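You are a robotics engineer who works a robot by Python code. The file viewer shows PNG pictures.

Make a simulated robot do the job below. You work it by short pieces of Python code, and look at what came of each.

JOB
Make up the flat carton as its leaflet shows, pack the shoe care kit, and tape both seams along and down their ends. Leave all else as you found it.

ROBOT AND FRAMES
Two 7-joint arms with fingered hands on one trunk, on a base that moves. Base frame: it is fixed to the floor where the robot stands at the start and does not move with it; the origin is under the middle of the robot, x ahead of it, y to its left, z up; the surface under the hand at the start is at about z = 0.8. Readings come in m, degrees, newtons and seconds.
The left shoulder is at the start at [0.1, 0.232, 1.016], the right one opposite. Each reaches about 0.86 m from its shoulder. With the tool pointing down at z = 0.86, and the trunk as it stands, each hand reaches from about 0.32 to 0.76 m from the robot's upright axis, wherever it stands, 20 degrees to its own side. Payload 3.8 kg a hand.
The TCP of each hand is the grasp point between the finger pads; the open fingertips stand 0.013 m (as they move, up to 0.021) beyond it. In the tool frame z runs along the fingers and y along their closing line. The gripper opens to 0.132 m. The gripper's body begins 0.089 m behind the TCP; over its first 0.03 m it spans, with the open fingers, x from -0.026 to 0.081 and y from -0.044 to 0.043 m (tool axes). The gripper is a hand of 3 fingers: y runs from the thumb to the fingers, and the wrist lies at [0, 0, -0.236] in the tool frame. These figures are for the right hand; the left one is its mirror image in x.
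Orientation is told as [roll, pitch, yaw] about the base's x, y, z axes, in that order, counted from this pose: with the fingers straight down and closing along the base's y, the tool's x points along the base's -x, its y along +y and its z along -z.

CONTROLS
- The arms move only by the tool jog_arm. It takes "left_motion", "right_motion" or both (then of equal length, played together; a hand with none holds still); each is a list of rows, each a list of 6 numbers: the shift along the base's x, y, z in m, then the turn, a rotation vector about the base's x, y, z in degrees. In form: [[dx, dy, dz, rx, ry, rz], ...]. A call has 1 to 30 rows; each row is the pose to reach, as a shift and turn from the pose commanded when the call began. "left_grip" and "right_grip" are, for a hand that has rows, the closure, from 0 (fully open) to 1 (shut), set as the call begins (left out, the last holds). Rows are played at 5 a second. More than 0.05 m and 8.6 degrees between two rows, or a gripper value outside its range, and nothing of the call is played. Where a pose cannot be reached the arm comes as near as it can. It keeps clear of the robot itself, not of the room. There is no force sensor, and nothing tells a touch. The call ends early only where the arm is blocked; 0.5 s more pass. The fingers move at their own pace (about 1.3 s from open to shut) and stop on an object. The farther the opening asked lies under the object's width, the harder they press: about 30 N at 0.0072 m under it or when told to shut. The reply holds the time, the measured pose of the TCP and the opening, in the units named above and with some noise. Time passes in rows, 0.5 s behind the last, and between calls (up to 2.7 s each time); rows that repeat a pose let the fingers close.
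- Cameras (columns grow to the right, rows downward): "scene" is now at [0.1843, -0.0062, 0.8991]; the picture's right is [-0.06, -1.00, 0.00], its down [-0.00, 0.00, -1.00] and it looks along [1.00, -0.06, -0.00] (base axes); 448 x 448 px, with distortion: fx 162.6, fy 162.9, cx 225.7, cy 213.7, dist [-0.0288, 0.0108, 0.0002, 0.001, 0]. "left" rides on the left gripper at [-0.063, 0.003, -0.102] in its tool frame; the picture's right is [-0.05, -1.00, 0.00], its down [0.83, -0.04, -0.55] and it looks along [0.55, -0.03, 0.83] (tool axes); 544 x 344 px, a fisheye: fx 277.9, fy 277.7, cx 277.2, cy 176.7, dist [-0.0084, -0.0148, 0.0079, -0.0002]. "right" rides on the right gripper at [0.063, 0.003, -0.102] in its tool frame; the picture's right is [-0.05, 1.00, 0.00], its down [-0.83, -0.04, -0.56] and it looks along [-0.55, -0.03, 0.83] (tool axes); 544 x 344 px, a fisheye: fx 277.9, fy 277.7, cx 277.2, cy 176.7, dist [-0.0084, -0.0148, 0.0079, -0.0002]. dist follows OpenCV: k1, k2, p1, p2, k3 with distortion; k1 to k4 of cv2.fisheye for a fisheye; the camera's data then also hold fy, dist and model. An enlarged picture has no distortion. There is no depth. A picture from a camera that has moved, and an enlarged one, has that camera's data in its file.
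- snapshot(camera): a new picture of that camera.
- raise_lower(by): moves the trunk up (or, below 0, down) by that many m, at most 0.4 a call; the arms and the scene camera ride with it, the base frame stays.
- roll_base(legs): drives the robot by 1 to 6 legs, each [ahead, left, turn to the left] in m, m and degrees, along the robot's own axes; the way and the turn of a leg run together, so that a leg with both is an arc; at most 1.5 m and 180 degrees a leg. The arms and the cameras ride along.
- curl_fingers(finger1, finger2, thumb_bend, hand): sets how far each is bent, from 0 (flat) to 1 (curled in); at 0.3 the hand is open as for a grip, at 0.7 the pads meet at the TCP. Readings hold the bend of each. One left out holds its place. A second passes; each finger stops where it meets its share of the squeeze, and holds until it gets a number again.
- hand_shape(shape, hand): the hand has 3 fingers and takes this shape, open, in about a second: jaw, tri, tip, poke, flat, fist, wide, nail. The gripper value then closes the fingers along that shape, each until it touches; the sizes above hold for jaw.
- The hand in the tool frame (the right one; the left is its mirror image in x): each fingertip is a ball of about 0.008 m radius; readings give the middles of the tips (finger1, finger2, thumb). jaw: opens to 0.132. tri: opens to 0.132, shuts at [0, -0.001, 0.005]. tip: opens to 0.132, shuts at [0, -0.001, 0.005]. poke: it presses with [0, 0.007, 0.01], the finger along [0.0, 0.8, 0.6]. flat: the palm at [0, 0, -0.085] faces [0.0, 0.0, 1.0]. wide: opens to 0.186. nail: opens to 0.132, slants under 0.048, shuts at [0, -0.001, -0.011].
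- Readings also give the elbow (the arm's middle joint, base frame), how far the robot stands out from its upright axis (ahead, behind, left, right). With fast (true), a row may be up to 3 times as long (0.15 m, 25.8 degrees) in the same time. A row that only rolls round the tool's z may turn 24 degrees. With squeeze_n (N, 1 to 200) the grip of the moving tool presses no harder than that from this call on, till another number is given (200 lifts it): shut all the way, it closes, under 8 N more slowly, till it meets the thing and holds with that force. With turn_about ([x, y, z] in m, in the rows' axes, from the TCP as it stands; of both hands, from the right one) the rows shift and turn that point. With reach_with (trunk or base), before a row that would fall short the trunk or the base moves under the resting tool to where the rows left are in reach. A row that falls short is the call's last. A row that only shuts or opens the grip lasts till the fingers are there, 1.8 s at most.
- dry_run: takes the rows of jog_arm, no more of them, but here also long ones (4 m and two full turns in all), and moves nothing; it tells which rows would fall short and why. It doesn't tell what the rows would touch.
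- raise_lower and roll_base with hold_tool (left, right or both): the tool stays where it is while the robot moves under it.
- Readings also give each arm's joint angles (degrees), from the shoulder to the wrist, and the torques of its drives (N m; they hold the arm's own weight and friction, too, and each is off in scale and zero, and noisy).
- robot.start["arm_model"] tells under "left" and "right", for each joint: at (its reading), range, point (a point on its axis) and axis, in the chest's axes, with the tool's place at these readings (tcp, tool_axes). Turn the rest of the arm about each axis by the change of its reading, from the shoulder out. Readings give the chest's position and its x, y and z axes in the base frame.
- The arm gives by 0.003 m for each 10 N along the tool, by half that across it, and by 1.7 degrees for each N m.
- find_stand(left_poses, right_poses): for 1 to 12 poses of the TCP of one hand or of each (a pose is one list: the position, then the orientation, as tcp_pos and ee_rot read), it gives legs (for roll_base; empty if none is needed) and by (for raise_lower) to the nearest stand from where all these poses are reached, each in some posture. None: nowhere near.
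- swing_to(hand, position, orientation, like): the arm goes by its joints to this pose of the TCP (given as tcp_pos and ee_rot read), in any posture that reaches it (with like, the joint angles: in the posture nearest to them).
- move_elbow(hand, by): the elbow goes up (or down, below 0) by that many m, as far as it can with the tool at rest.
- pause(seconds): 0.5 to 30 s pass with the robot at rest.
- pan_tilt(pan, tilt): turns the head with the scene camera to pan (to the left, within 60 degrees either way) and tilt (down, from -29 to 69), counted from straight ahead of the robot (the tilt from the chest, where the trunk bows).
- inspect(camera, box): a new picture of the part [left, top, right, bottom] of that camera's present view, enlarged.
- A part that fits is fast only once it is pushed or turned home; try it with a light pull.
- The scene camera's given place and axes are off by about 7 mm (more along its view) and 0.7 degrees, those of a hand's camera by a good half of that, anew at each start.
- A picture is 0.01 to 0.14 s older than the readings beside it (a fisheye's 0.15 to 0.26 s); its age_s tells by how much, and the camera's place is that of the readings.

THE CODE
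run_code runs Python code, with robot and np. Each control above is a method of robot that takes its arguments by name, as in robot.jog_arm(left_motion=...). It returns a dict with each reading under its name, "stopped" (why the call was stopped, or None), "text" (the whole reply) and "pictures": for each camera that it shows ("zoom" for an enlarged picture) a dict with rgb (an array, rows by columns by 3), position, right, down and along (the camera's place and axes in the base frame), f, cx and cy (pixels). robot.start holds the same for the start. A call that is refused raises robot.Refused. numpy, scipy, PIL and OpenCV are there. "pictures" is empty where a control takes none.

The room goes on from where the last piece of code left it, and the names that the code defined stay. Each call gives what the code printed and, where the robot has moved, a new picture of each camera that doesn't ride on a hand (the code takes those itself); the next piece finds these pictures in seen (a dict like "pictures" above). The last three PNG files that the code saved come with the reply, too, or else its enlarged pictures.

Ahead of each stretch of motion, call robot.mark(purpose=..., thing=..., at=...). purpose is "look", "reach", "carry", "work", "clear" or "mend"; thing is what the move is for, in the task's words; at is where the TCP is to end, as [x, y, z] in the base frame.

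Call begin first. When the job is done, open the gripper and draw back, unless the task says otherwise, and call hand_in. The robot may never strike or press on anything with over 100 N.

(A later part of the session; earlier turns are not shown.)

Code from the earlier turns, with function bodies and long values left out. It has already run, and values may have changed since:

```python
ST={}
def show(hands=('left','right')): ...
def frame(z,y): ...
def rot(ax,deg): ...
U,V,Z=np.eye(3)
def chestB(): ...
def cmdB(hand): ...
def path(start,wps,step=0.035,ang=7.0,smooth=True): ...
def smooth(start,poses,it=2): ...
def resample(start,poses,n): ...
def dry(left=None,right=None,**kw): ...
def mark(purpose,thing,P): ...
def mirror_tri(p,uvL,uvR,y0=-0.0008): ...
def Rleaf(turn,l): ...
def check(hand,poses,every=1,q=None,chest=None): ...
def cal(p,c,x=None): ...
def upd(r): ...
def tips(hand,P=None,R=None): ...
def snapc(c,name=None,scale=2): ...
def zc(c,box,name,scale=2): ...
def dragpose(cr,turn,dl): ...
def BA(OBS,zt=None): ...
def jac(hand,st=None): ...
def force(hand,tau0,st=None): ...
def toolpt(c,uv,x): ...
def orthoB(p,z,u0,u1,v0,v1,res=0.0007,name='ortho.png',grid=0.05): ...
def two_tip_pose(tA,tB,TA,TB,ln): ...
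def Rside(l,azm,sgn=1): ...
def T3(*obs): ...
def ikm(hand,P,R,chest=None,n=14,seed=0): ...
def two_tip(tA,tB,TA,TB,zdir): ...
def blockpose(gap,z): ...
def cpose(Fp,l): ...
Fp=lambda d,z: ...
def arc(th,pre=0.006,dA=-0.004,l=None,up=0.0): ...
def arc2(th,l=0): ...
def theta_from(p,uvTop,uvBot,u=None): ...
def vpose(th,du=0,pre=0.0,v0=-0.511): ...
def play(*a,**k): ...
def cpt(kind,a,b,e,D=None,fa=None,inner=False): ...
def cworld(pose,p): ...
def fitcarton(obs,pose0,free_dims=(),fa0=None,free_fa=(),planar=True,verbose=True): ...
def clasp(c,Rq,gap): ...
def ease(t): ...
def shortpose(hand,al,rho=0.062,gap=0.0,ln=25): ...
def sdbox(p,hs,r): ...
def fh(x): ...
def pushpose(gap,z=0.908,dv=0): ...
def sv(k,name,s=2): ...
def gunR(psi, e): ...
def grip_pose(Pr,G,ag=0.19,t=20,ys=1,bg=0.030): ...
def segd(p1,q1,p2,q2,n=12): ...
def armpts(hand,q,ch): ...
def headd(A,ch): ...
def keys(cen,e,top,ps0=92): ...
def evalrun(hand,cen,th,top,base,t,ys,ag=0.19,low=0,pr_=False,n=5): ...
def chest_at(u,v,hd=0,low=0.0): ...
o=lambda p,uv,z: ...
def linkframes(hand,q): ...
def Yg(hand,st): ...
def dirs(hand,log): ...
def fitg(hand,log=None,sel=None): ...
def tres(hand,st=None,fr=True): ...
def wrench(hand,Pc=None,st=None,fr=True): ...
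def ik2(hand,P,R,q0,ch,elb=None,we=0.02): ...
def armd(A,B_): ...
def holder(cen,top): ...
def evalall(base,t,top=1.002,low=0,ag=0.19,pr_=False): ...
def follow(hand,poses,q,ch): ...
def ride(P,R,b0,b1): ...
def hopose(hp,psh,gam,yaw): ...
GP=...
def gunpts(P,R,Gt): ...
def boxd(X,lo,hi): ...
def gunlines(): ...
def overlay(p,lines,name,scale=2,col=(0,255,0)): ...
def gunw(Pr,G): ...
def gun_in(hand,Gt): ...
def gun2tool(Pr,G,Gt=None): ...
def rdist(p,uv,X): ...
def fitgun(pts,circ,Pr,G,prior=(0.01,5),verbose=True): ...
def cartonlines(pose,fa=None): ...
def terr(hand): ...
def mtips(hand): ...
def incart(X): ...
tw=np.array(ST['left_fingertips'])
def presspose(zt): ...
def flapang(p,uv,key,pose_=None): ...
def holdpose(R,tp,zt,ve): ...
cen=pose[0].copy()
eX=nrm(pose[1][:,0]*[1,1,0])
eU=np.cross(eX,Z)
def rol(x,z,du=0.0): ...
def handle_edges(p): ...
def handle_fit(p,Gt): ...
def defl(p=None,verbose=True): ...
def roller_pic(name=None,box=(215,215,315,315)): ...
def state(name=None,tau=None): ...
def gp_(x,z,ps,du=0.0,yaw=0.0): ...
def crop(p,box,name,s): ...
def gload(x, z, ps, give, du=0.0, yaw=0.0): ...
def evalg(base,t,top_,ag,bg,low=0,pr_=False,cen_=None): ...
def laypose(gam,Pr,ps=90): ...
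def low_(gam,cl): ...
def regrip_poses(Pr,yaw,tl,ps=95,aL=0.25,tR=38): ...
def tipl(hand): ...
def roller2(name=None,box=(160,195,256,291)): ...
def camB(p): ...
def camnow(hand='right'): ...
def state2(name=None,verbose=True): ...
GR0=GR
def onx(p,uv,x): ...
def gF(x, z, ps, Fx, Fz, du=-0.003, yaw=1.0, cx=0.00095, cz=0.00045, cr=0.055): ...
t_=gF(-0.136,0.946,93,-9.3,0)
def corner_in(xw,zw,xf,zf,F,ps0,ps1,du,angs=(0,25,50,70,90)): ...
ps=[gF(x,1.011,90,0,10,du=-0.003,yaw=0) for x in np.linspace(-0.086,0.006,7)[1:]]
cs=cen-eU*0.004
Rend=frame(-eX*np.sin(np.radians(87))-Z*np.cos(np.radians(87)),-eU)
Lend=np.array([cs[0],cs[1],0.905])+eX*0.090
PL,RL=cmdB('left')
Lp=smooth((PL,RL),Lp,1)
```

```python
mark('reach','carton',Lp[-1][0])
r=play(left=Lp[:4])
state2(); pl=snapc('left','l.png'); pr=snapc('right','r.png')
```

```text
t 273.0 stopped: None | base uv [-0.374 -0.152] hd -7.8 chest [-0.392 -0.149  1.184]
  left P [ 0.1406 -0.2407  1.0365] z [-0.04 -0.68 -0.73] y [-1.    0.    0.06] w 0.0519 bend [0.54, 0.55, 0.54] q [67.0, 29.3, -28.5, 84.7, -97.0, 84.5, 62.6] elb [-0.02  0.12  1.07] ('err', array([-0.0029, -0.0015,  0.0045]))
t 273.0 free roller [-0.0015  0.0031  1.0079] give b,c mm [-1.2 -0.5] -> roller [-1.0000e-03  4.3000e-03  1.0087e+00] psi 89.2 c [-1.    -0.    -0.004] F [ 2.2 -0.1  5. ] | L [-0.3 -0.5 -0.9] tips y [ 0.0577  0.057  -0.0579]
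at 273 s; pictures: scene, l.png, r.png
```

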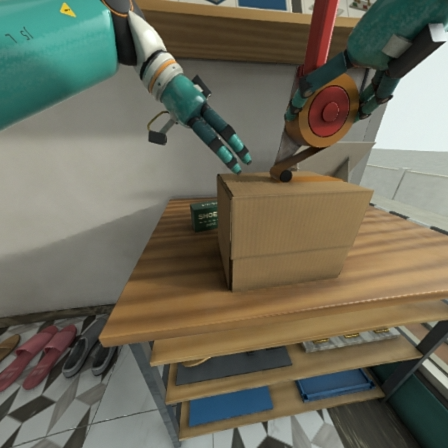

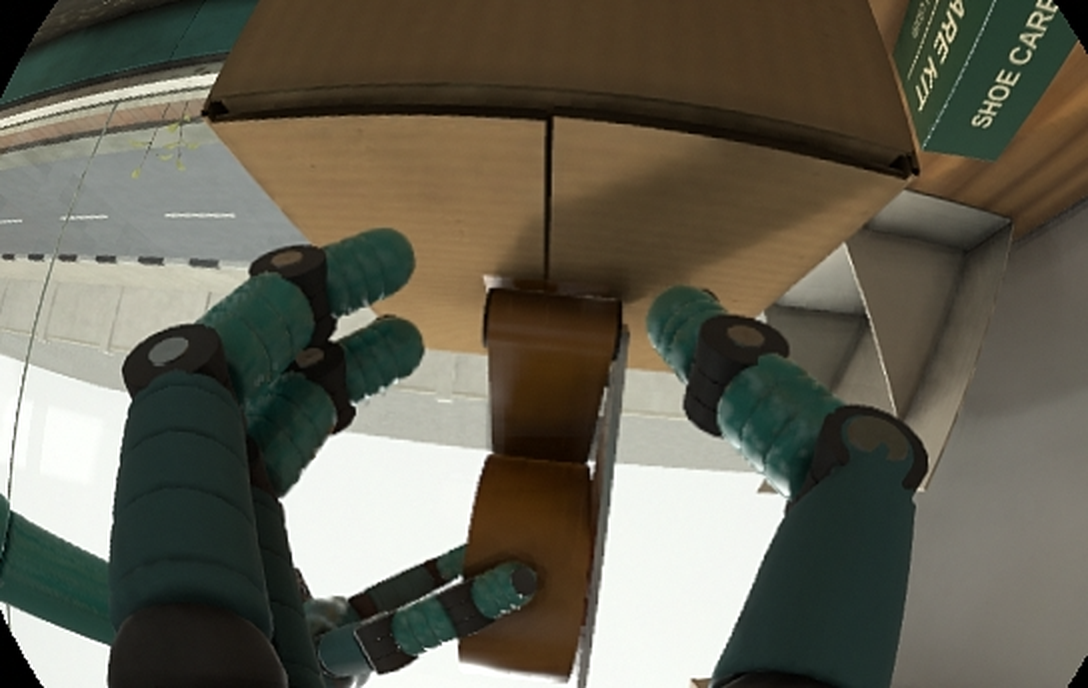

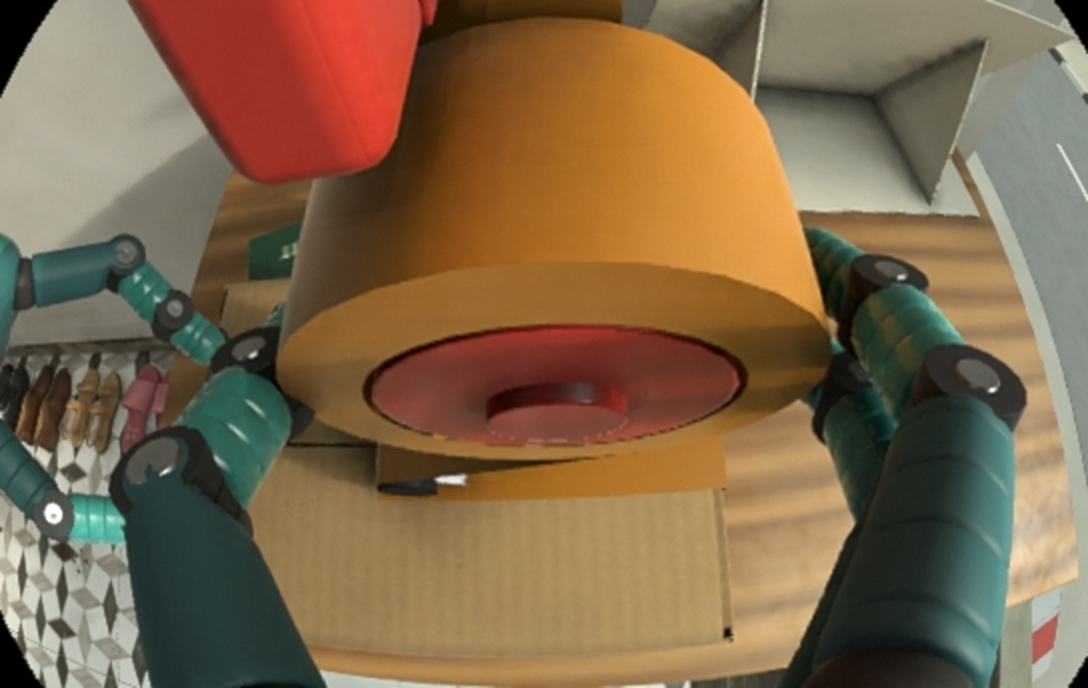

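```python
eL=np.array([-0.002,0,0.005])
Lq=[(P-eL*min(1,(i+1)/5),R) for i,(P,R) in enumerate(Lp[4:])]
r=play(left=Lq,lg=0.0)
print(ST['left_fingertips'],incart(mtips('left')).round(4))
state2(); pl=snapc('left','l.png'); pr=snapc('right','r.png'); ps_=snapc('scene','s.png')
```

```text
t 276.1 stopped: None | base uv [-0.374 -0.152] hd -7.8 chest [-0.392 -0.149  1.184]
  left P [ 0.1377 -0.1988  0.9072] z [ 0.01 -1.   -0.06] y [-1.   -0.01 -0.  ] w 0.1856 bend [0.03, 0.01, 0.0] q [33.3, 16.4, -7.9, 72.8, -76.1, 69.7, 7.6] elb [-0.15  0.13  0.91] ('err', array([-0.0043, -0.0014,  0.0072]))
[[-0.0127, 0.1013, -0.0126], [0.0119, 0.1021, -0.0117], [0.0006, -0.1017, -0.0154]] [[-0.1075  0.1518  0.8949]
 [-0.1084  0.1494  0.9194]
 [ 0.0954  0.1541  0.9091]]
t 276.1 free roller [-0.0018  0.002   1.0087] give b,c mm [-1.6 -0.5] -> roller [-0.0013  0.0036  1.0096] psi 89.3 c [-1.     0.    -0.005] F [ 1.5 -0.1  6.1] | L [ 0.6 -0.1 -0.8] tips y [ 0.0577  0.057  -0.0579]
at 276 s; pictures: scene, l.png, r.png, s.png
```

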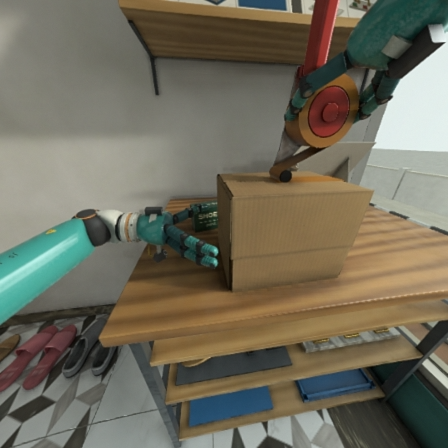

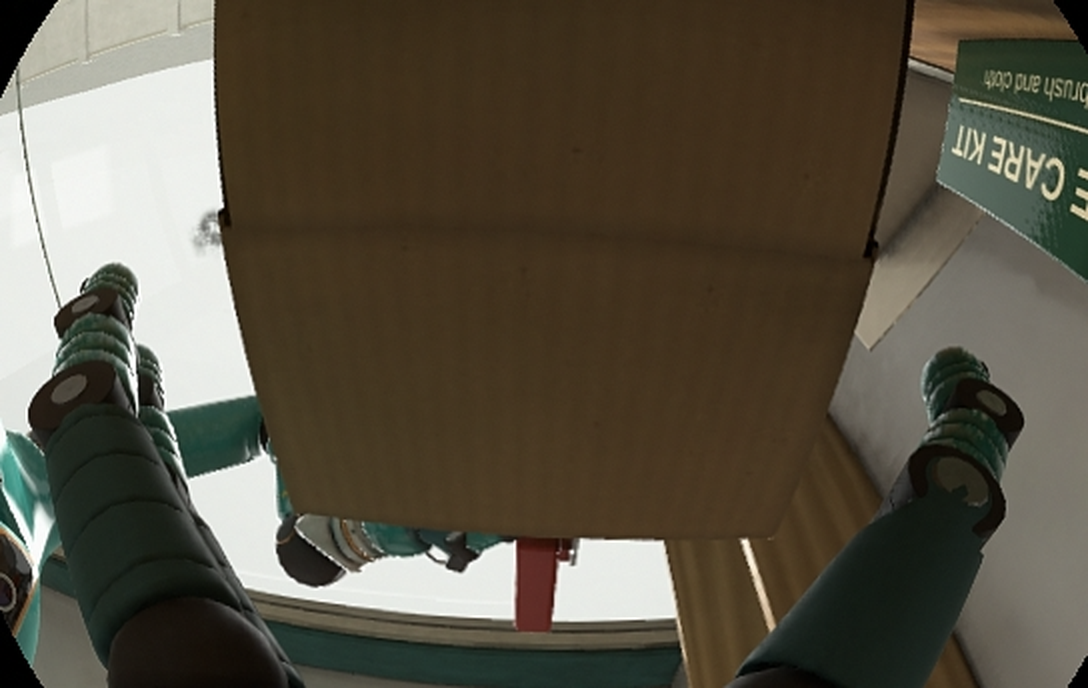

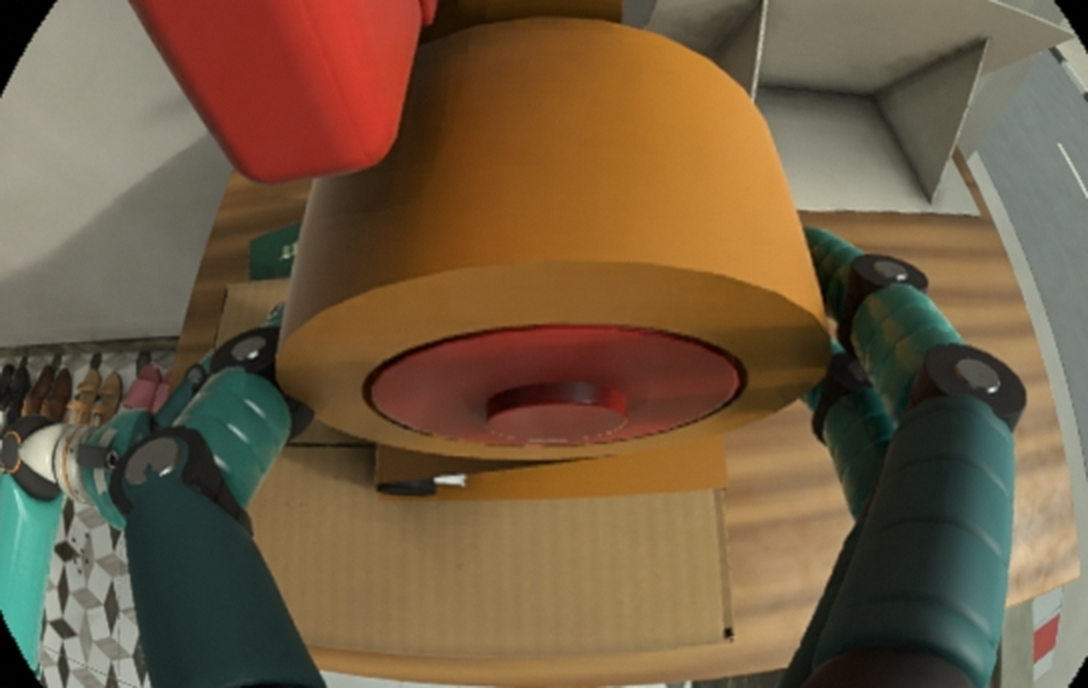

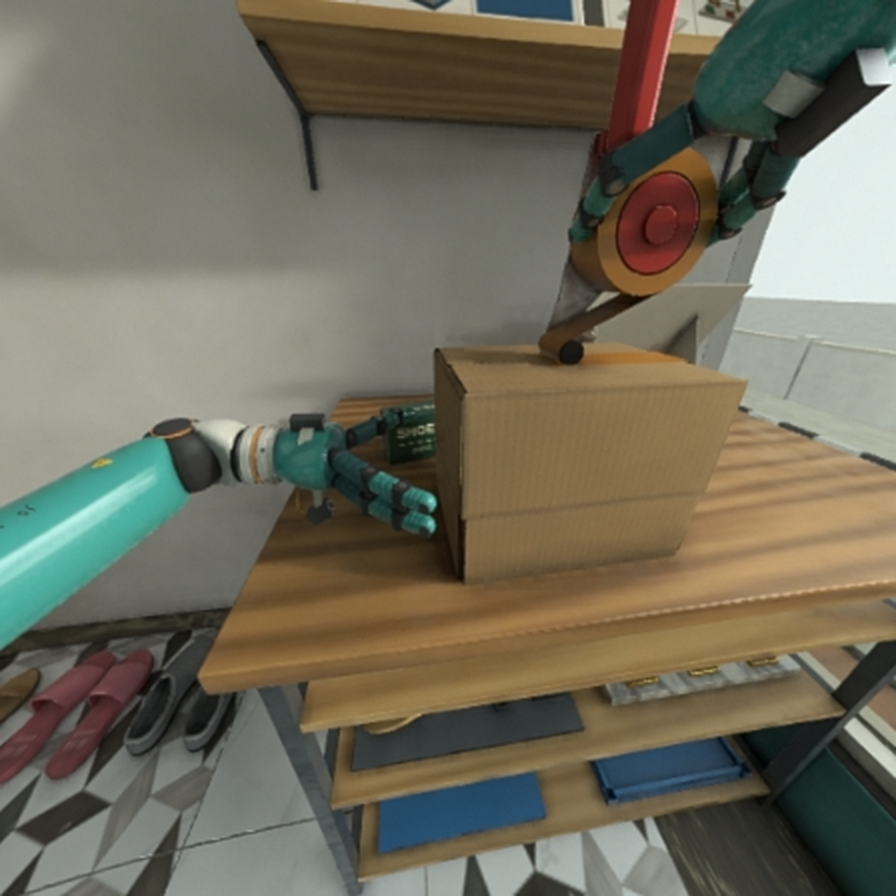

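```python
for x_ in(0.121,0.124):
  for uv in[(219,228),(878,259),(291,512),(773,540),(213,60),(910,30)]: print(x_,uv,onx(pl,uv,x_))
print(incart(o(pr,(733,640),0.997)),incart(o(pr,(222,285),0.997)))
print(T3((pl,(219,228)),(ps_,(464,516))), incart(T3((pl,(219,228)),(ps_,(464,516)))[0]))
print(incart(T3((pl,(291,512)),(ps_,(464,394)))[0]),incart(T3((pl,(773,540)),(ps_,(434,351)))[0]))
```

```text
0.121 (219, 228) [-0.0925  0.121   0.8904]
0.121 (878, 259) [0.0859 0.121  0.8908]
0.121 (291, 512) [-0.0935  0.121   0.9969]
0.121 (773, 540) [0.085  0.121  1.0024]
0.121 (213, 60) [-0.089   0.121   0.8453]
0.121 (910, 30) [0.0825 0.121  0.8276]
0.124 (219, 228) [-0.0904  0.124   0.8895]
0.124 (878, 259) [0.0837 0.124  0.8899]
0.124 (291, 512) [-0.0914  0.124   0.9934]
0.124 (773, 540) [0.0829 0.124  0.9988]
0.124 (213, 60) [-0.087   0.124   0.8454]
0.124 (910, 30) [0.0805 0.124  0.8281]
[[-0.09116873 -0.12419499  0.997     ]] [[0.08388939 0.12602488 0.997     ]]
(array([ 0.0498, -0.2195,  0.8907]), 0.0005) [[-0.09442862  0.11882234  0.8907    ]]
[[-0.09431572  0.1200212   0.9993    ]] [[0.08125372 0.12553316 0.9959    ]]
at 276 s; pictures: none, as the robot has not moved
```

```python
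PL,RL=cmdB('left'); P1=PL+eU*0.003-eX*0.012; P2=PL+eU*0.003-eX*0.051
mark('reach','carton',P2)
r=play(left=path((PL,RL),[(P1,RL,0.012),(P2,RL,0.014)]))
print(incart(mtips('left')).round(4),wrench('left')[0])
pl=snapc('left','l.png')
```

```text
t 277.6 stopped: None | base uv [-0.374 -0.152] hd -7.7 chest [-0.39  -0.149  1.184]
  left P [ 0.1437 -0.2473  0.907 ] z [ 0.01 -1.   -0.06] y [-1.   -0.01 -0.  ] w 0.1859 bend [0.02, 0.0, 0.0] q [37.2, 12.5, -10.7, 68.6, -77.8, 66.2, 6.9] elb [-0.13  0.1   0.92] ('err', array([-0.0018,  0.001 ,  0.007 ]))
[[-0.1024  0.104   0.8954]
 [-0.1043  0.1028  0.9186]
 [ 0.1009  0.1053  0.909 ]] [-3.   6.5 -1. ]
at 278 s; pictures: scene, l.png
```

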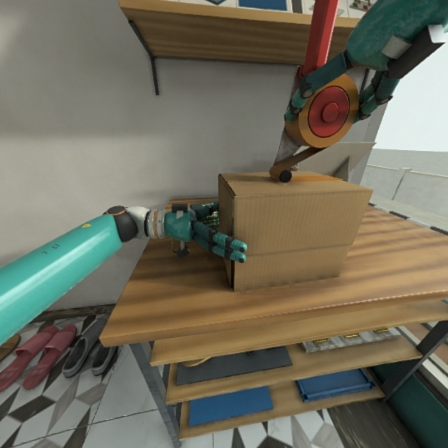

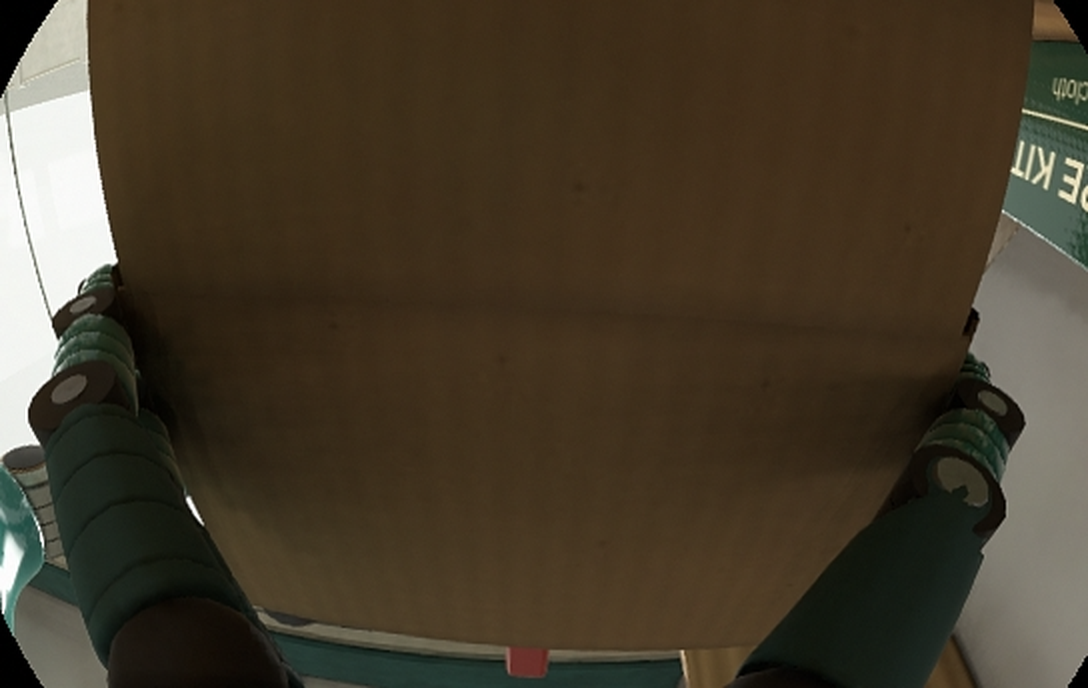

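```python
psz=zc('scene',[170,190,280,300],'sz.png'); pr=snapc('right','r.png'); state2()
print(incart(o(pr,(733,640),0.997)))
```

```text
t 277.6 free roller [-0.0016  0.0033  1.0076] give b,c mm [-1.4 -0.8] -> roller [-8.0000e-04  4.7000e-03  1.0084e+00] psi 89.3 c [-1.    -0.    -0.005] F [1.9 0.1 5.5] | L [-3.   6.5 -1. ] tips y [ 0.0577  0.057  -0.0579]
[[-0.0907927  -0.12272399  0.997     ]]
at 278 s; pictures: sz.png, r.png
```

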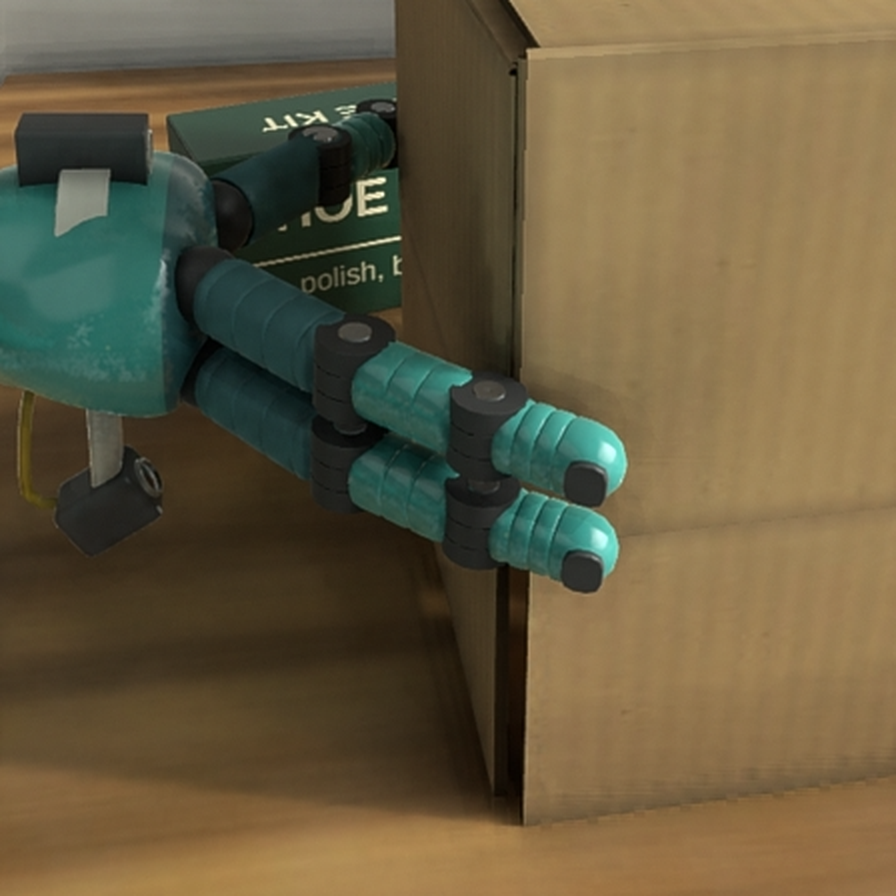

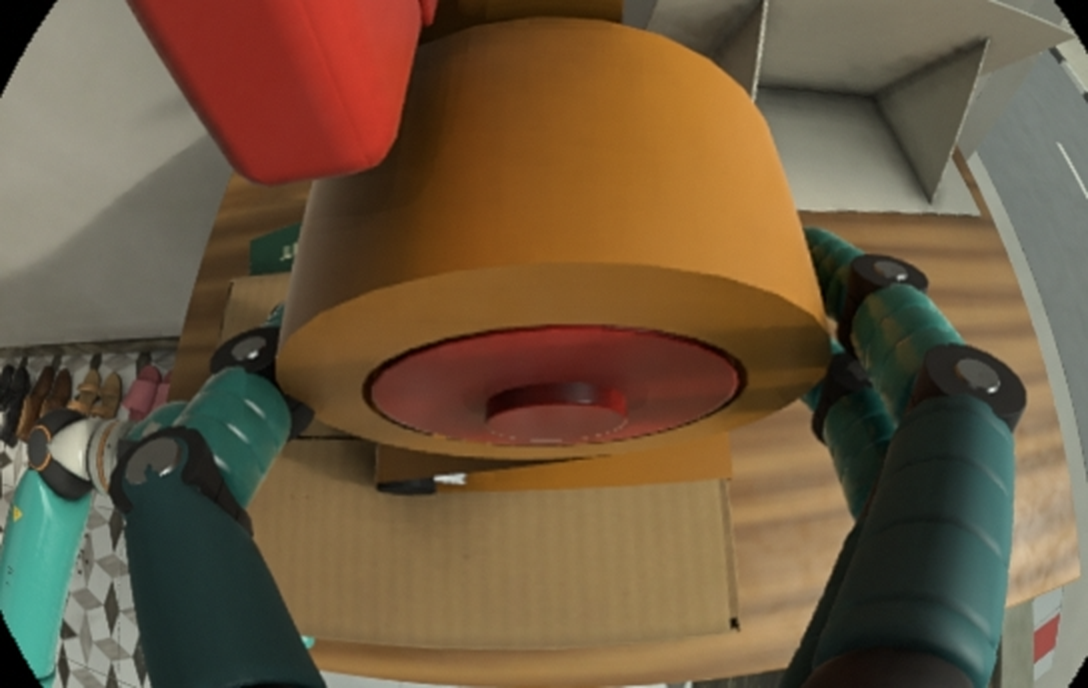

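```python
PL,RL=cmdB('left'); P2=PL+eX*0.003
mark('reach','carton',P2)
r=play(left=[(P2,RL)]*5,lg=1.0,squeeze_n=25)
print(ST['left_fingertips'],incart(mtips('left')).round(4),wrench('left')[0])
psz=zc('scene',[170,190,280,300],'sz.png'); pr=snapc('right','r.png'); pl=snapc('left','l.png'); state2()
```

```text
t 278.7 stopped: None | base uv [-0.374 -0.152] hd -7.8 chest [-0.39  -0.149  1.184]
  left P [ 0.1443 -0.246   0.9078] z [ 0.01 -1.   -0.06] y [-1.   -0.01 -0.  ] w 0.1844 bend [0.03, 0.01, 0.0] q [37.0, 12.7, -10.7, 68.9, -77.8, 66.1, 7.0] elb [-0.14  0.1   0.92] ('err', array([-0.0012, -0.0007,  0.0078]))
[[-0.0117, 0.1014, -0.0116], [0.0115, 0.1034, -0.0132], [0.0001, -0.1018, -0.0153]] [[-0.1016  0.1035  0.8964]
 [-0.1036  0.1039  0.9196]
 [ 0.1016  0.1065  0.9091]] [-0.  -0.2  1.1]
t 278.7 free roller [-2.0000e-04  2.2000e-03  1.0082e+00] give b,c mm [-1.7 -0.6] -> roller [4.0000e-04 3.9000e-03 1.0092e+00] psi 89.3 c [-1.     0.001 -0.004] F [2.7 0.5 5.1] | L [-0.  -0.2  1.1] tips y [ 0.0577  0.057  -0.0579]
at 279 s; pictures: scene, sz.png, r.png, l.png
```

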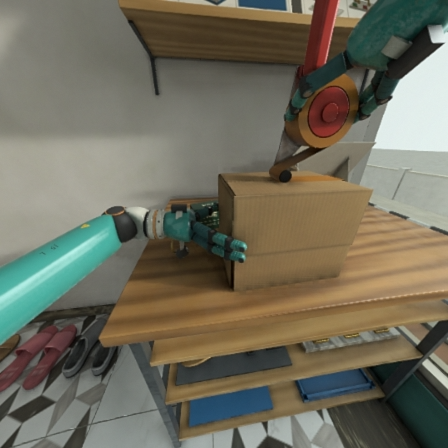

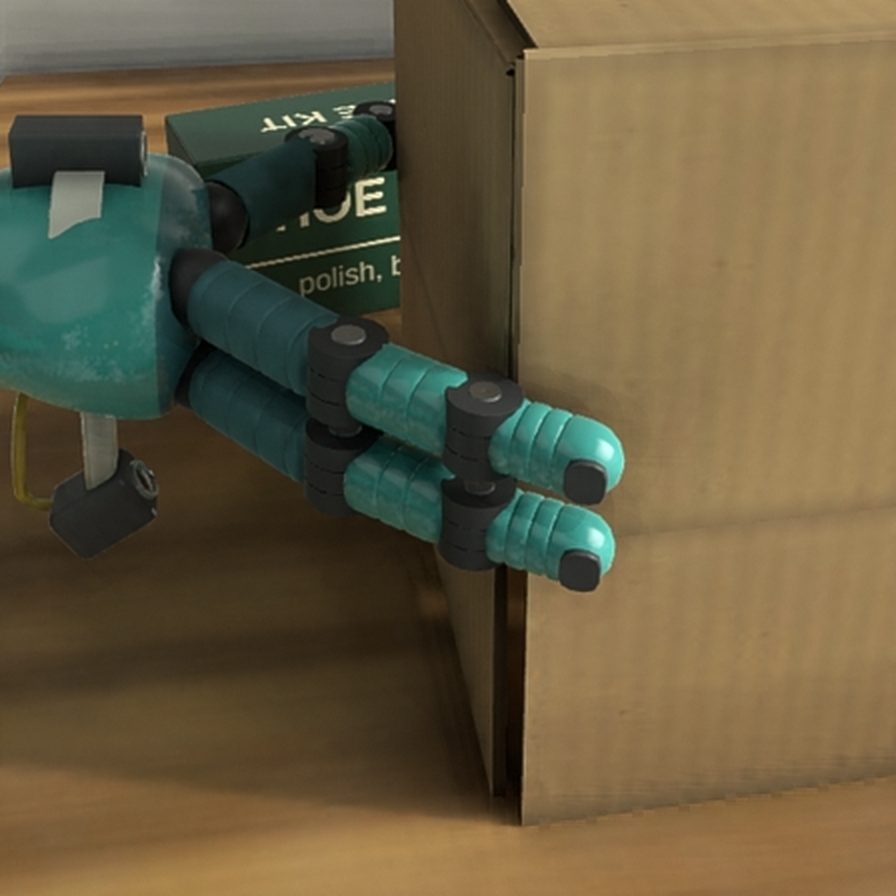

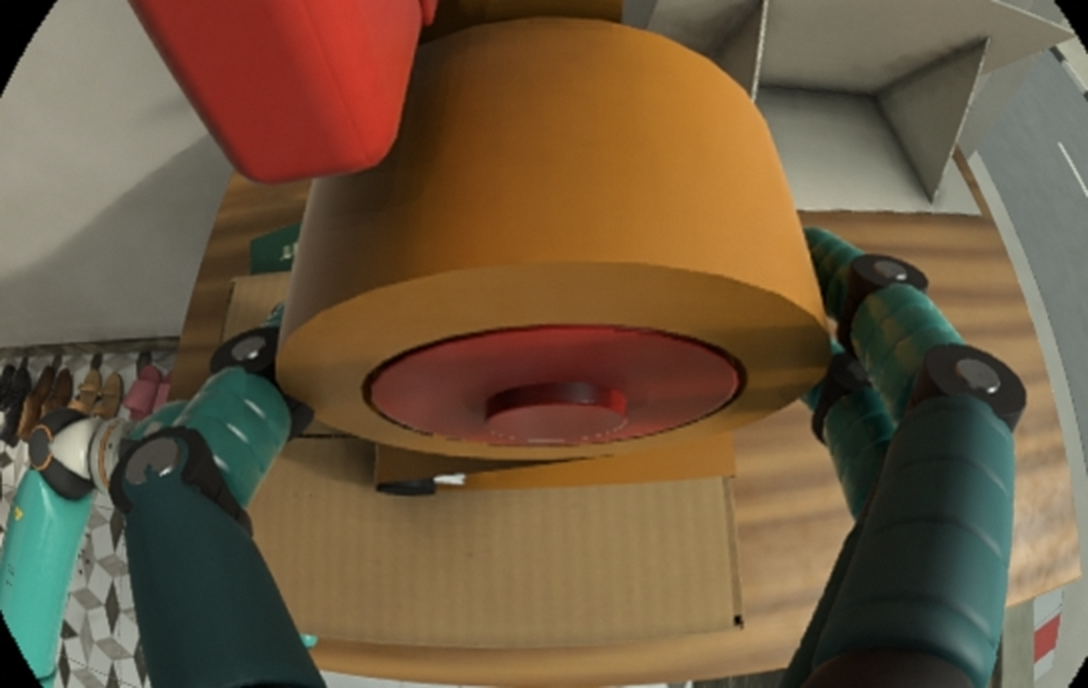

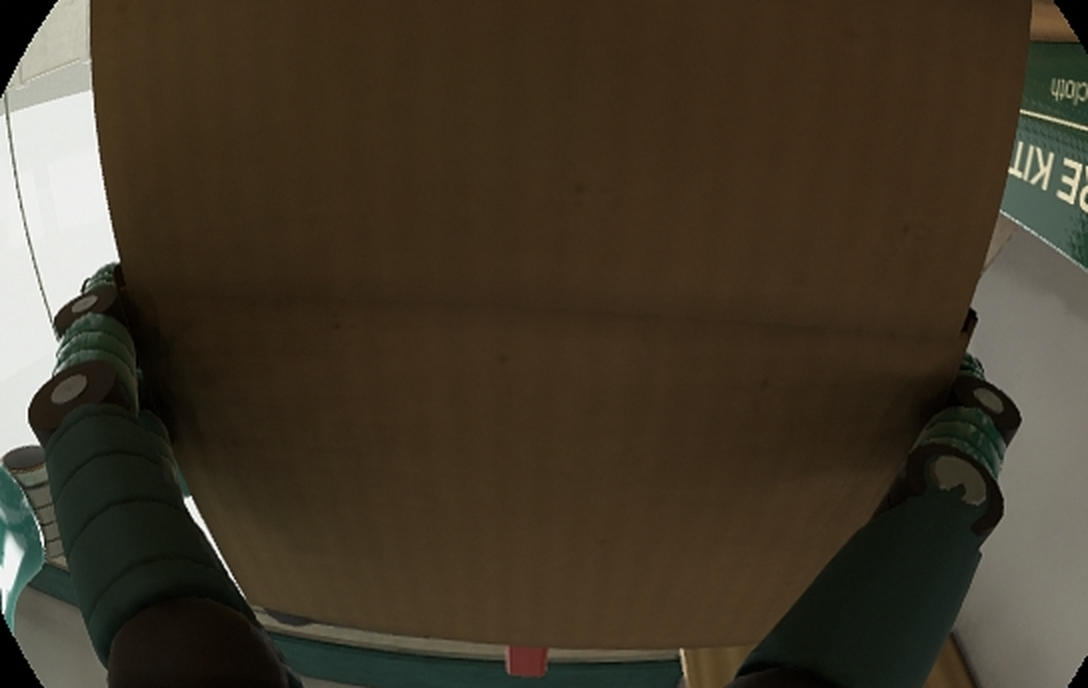

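```python
r=upd(robot.curl_fingers(finger1=0.14,finger2=0.14,thumb_bend=0.14,hand='left')); show(['left'])
print(ST['left_fingertips'],incart(mtips('left')).round(4),wrench('left')[0])
psz=zc('scene',[170,190,280,300],'sz.png'); pr=snapc('right','r.png'); pl=snapc('left','l.png'); state2()
```

```text
t 279.6 stopped: None | base uv [-0.374 -0.152] hd -7.8 chest [-0.39  -0.149  1.184]
  left P [ 0.1446 -0.2426  0.9082] z [ 0.02 -1.   -0.06] y [-1.   -0.02 -0.01] w 0.1877 bend [0.02, 0.02, 0.0] q [36.7, 12.9, -10.6, 69.3, -77.9, 65.9, 7.1] elb [-0.14  0.1   0.92] ('err', array([-0.001 ,  0.0027,  0.0082]))
[[-0.0117, 0.1003, -0.0106], [0.0129, 0.1021, -0.0117], [-0.0008, -0.1018, -0.0134]] [[-0.1003  0.105   0.8967]
 [-0.1022  0.1045  0.9213]
 [ 0.1017  0.1091  0.9088]] [0.9 5.4 1.4]
t 279.6 free roller [-3.0000e-04  2.4000e-03  1.0083e+00] give b,c mm [-1.7 -0.5] -> roller [2.0000e-04 4.1000e-03 1.0092e+00] psi 89.2 c [-1.     0.001 -0.004] F [2.  0.1 5.7] | L [0.9 5.4 1.4] tips y [ 0.0577  0.057  -0.0579]
at 280 s; pictures: scene, sz.png, r.png, l.png
```

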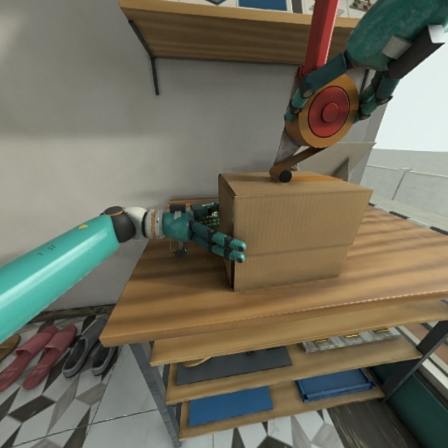

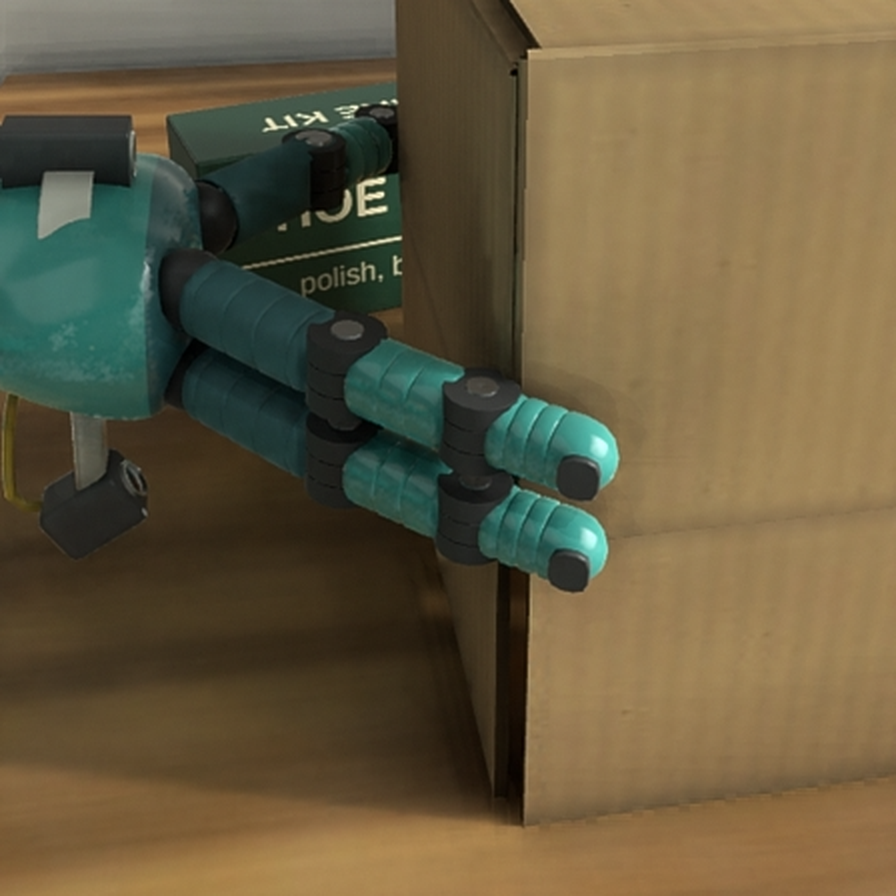

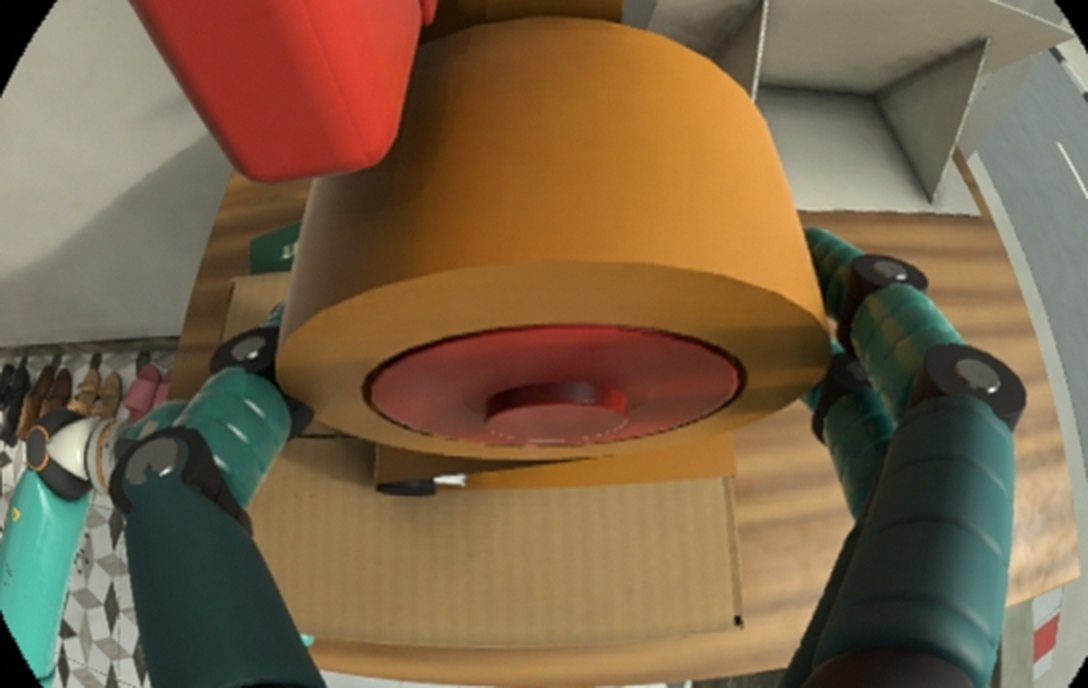

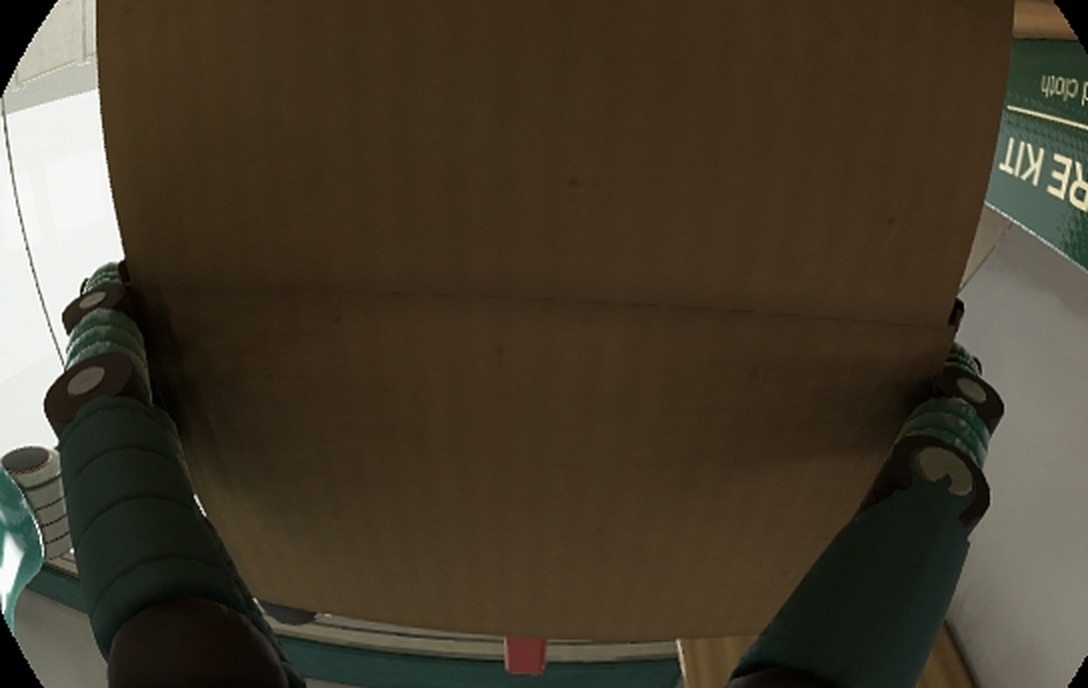

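```python
PL,RL=cmdB('left'); P2=PL+eX*0.008
mark('work','carton',P2)
r=play(left=resample((PL,RL),[(P2,RL)],2))
print(ST['left_fingertips'],incart(mtips('left')).round(4),wrench('left')[0])
psz=zc('scene',[170,190,280,300],'sz.png'); pr=snapc('right','r.png'); pl=snapc('left','l.png'); state2()
```

```text
t 280.3 stopped: None | base uv [-0.374 -0.152] hd -7.8 chest [-0.39  -0.149  1.184]
  left P [ 0.1434 -0.236   0.9061] z [ 0.01 -1.   -0.06] y [-1.   -0.01 -0.01] w 0.1825 bend [0.05, 0.04, 0.0] q [36.4, 13.6, -10.4, 69.4, -77.3, 66.8, 6.9] elb [-0.14  0.11  0.92] ('err', array([-0.002 ,  0.0013,  0.0061]))
[[-0.0115, 0.099, -0.0089], [0.0118, 0.1001, -0.0098], [0.0007, -0.0986, -0.0113]] [[-0.0999  0.1111  0.8946]
 [-0.1012  0.1106  0.9179]
 [ 0.0976  0.1123  0.908 ]] [2.3 0.4 0.1]
t 280.3 free roller [-8.0000e-04  2.3000e-03  1.0082e+00] give b,c mm [-1.9  0. ] -> roller [-8.0000e-04  4.2000e-03  1.0093e+00] psi 89.3 c [-1.    -0.    -0.003] F [2.8 0.6 4.7] | L [2.3 0.4 0.1] tips y [ 0.0577  0.057  -0.0579]
at 280 s; pictures: scene, sz.png, r.png, l.png
```

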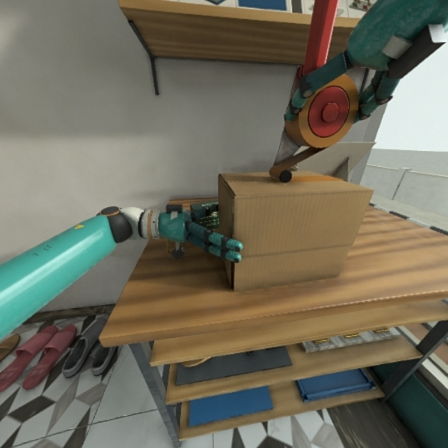

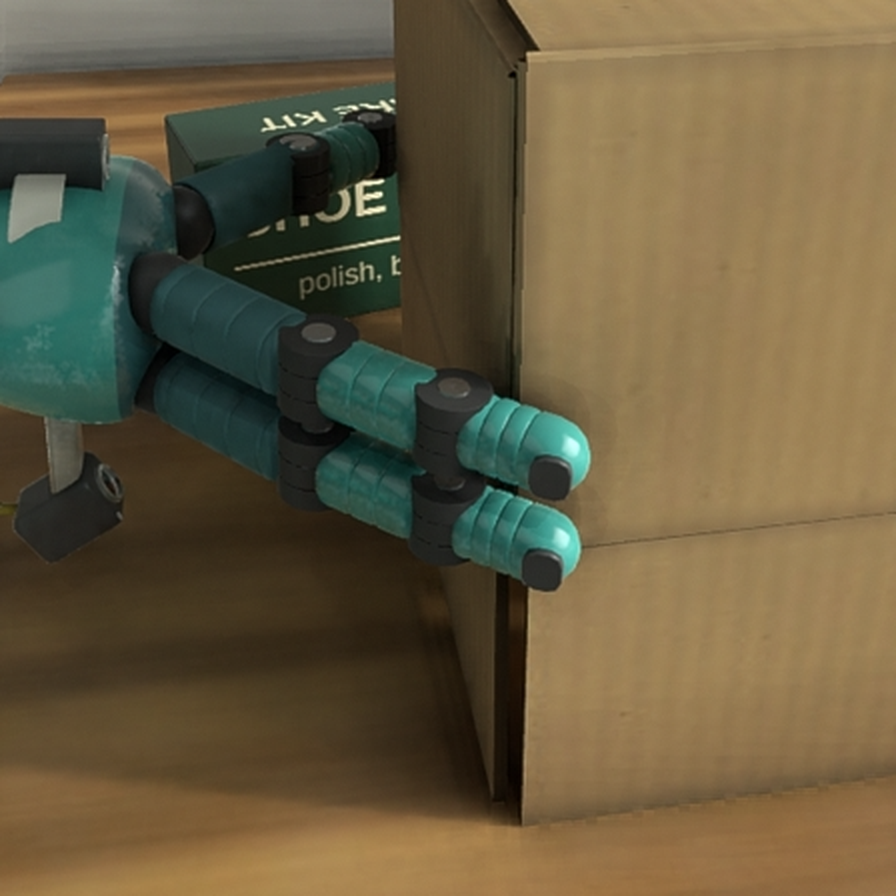

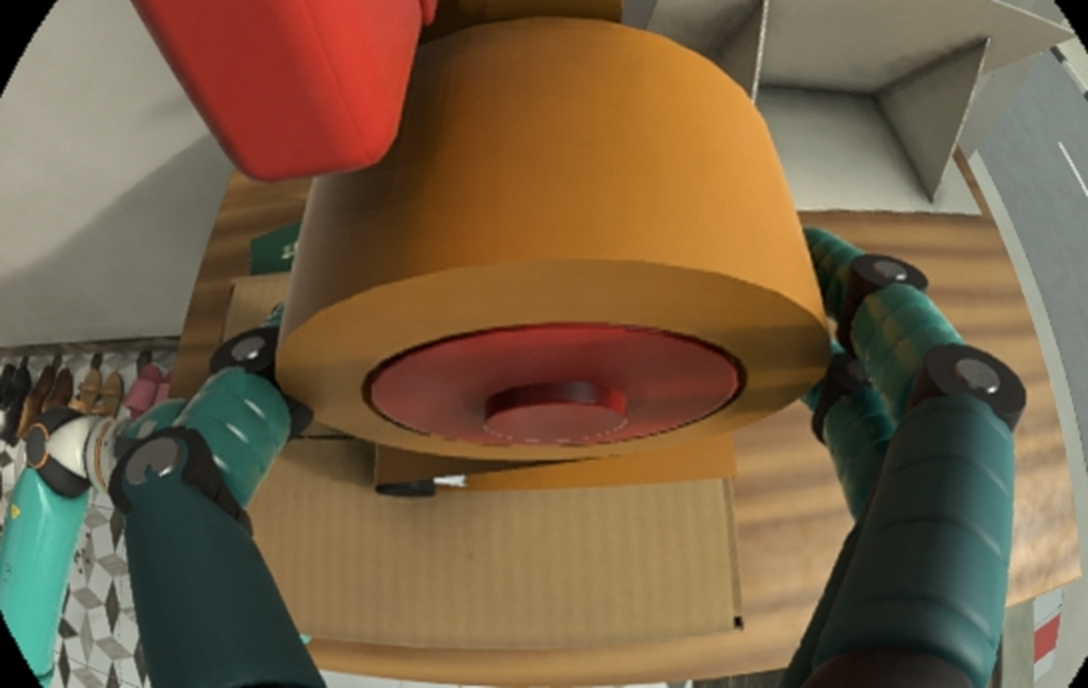

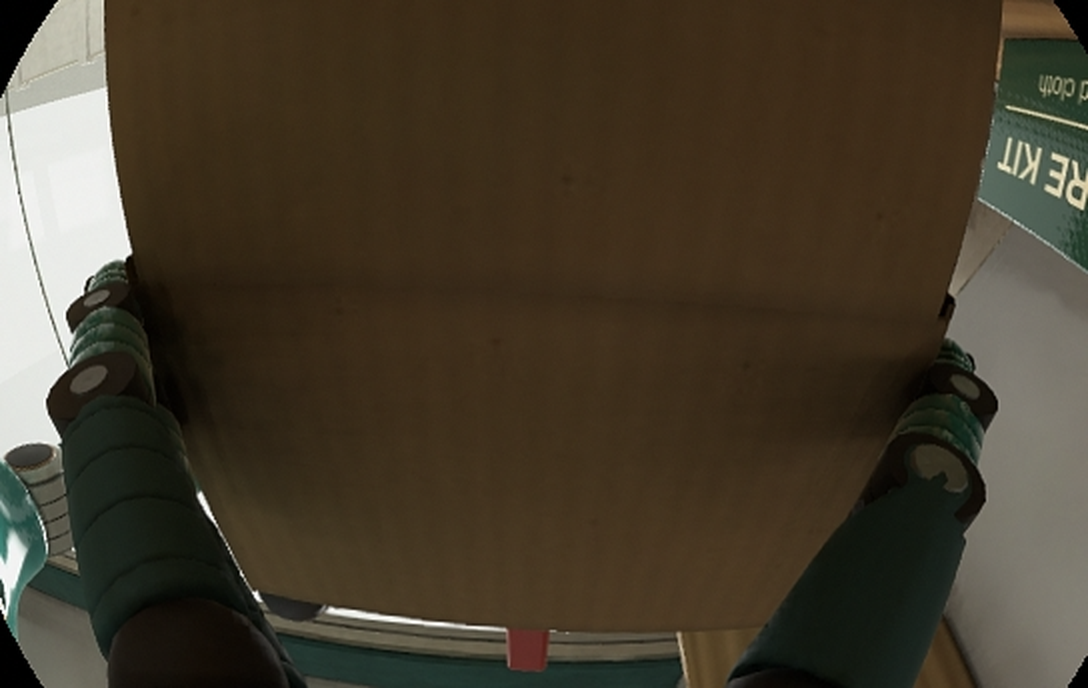

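```python
ch=chestB(); print(ch)
for hd in('left','right'): print({k:v.round(3) for k,v in armpts(hd,np.array(ST[hd+'_joint angles']),ch).items()})
print(GP.shape,GP.min(0),GP.max(0))
RK=[gp_(0.06,1.013,70),gp_(0.11,1.013,45),gp_(0.133,1.0,38),gp_(0.133,0.945,38),gp_(0.14,0.94,60)]
for el in(1.0,1.1,1.2,1.3):
    q=np.array(ST['right_joint angles']); print('elb',el)
    for P,R in RK:
        s=ik2('right',P,R,q,ch,elb=el,we=0.01); q=s['q']; print('  ',s['q'],s['ep'],s['m'],'el',s['A']['el'].round(2),'wr',s['A']['wr'].round(2),'head %.3f'%headd(s['A'],ch))
```

```text
(array([-0.39006561, -0.14920396,  1.1842    ]), array([[ 9.83806005e-01,  1.35241459e-01,  1.17746136e-01],
       [-1.34227843e-01,  9.90833991e-01, -1.57967525e-02],
       [-1.18800000e-01, -2.00000000e-04,  9.92900000e-01]]))
{'sh': array([-0.325,  0.086,  1.184]), 'el': array([-0.136,  0.108,  0.922]), 'wr': array([ 0.142, -0.001,  0.921]), 'palm': array([ 0.144, -0.137,  0.913]), 'tcp': array([ 0.145, -0.237,  0.906]), 'cam': array([ 0.144, -0.131,  0.85 ])}
{'sh': array([-0.38 , -0.388,  1.204]), 'el': array([-0.21 , -0.645,  1.302]), 'wr': array([-0.058, -0.394,  1.246]), 'palm': array([ 0.056, -0.394,  1.171]), 'tcp': array([ 0.14 , -0.394,  1.116]), 'cam': array([ 0.089, -0.393,  1.225])}
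(32, 3) [-0.012 -0.012 -0.029] [0.296 0.116 0.028]
elb 1.0
   [  86.   43.  -57.  122. -146.  106.  -29.] 0.0001 9 el [-0.1  -0.54  1.19] wr [-0.06 -0.26  1.26] head 0.096
   [ 107.   22.  -80.  104. -141.  113.  -30.] 0.0 2 el [-0.06 -0.4   1.26] wr [-0.06 -0.1   1.22] head 0.062
   [ 112.   13.  -87.   96. -138.  113.  -29.] 0.0 2 el [-0.07 -0.35  1.27] wr [-0.06 -0.06  1.19] head 0.050
   [ 109.   10.  -93.   95. -140.  110.  -24.] 0.0 5 el [-0.06 -0.34  1.24] wr [-0.06 -0.06  1.14] head 0.037
   [  96.   24.  -78.  109. -149.  108.  -19.] 0.0 7 el [-0.06 -0.43  1.2 ] wr [-0.06 -0.13  1.18] head 0.044
elb 1.1
   [  92.   46.  -64.  122. -142.  102.  -24.] 0.0 13 el [-0.1  -0.55  1.22] wr [-0.06 -0.26  1.26] head 0.098
   [ 113.   23.  -86.  104. -135.  109.  -24.] 0.0 6 el [-0.07 -0.39  1.3 ] wr [-0.06 -0.1   1.22] head 0.062
   [ 118.   14.  -93.   96. -131.  108.  -24.] 0.0 7 el [-0.07 -0.34  1.3 ] wr [-0.06 -0.06  1.19] head 0.051
   [ 115.   10.  -99.   95. -132.  105.  -18.] 0.0 10 el [-0.07 -0.32  1.28] wr [-0.06 -0.06  1.14] head 0.036
   [ 103.   25.  -85.  109. -142.  103.  -12.] 0.0 12 el [-0.06 -0.42  1.24] wr [-0.06 -0.13  1.18] head 0.044
elb 1.2
   [ 101.   50.  -75.  122. -136.   95.  -16.] 0.0 20 el [-0.11 -0.55  1.27] wr [-0.06 -0.26  1.26] head 0.100
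   [ 120.   23.  -93.  104. -128.  103.  -19.] 0.0 12 el [-0.08 -0.38  1.33] wr [-0.06 -0.1   1.22] head 0.062
   [ 125.   13.  -99.   96. -124.  102.  -19.] 0.0 13 el [-0.09 -0.32  1.33] wr [-0.06 -0.06  1.19] head 0.051
   [ 122.    8. -105.   94. -125.   99.  -13.] 0.0 16 el [-0.08 -0.3   1.31] wr [-0.06 -0.06  1.14] head 0.034
   [ 112.   25.  -94.  109. -135.   97.   -4.] 0.0 18 el [-0.07 -0.41  1.29] wr [-0.06 -0.13  1.18] head 0.044
elb 1.3
   [ 114.   51.  -89.  122. -131.   86.   -8.] 0.0 22 el [-0.12 -0.54  1.33] wr [-0.06 -0.26  1.26] head 0.100
   [ 128.   22. -101.  104. -121.   95.  -13.] 0.0 20 el [-0.1  -0.36  1.37] wr [-0.06 -0.1   1.22] head 0.062
   [ 132.   11. -106.   96. -117.   94.  -15.] 0.0 21 el [-0.11 -0.3   1.36] wr [-0.06 -0.06  1.19] head 0.052
   [ 129.    6. -112.   94. -117.   92.   -9.] 0.0 23 el [-0.1  -0.28  1.33] wr [-0.06 -0.06  1.14] head 0.032
   [ 122.   24. -104.  109. -127.   88.    4.] 0.0 27 el [-0.08 -0.38  1.34] wr [-0.06 -0.13  1.18] head 0.044
at 280 s; pictures: none, as the robot has not moved
```

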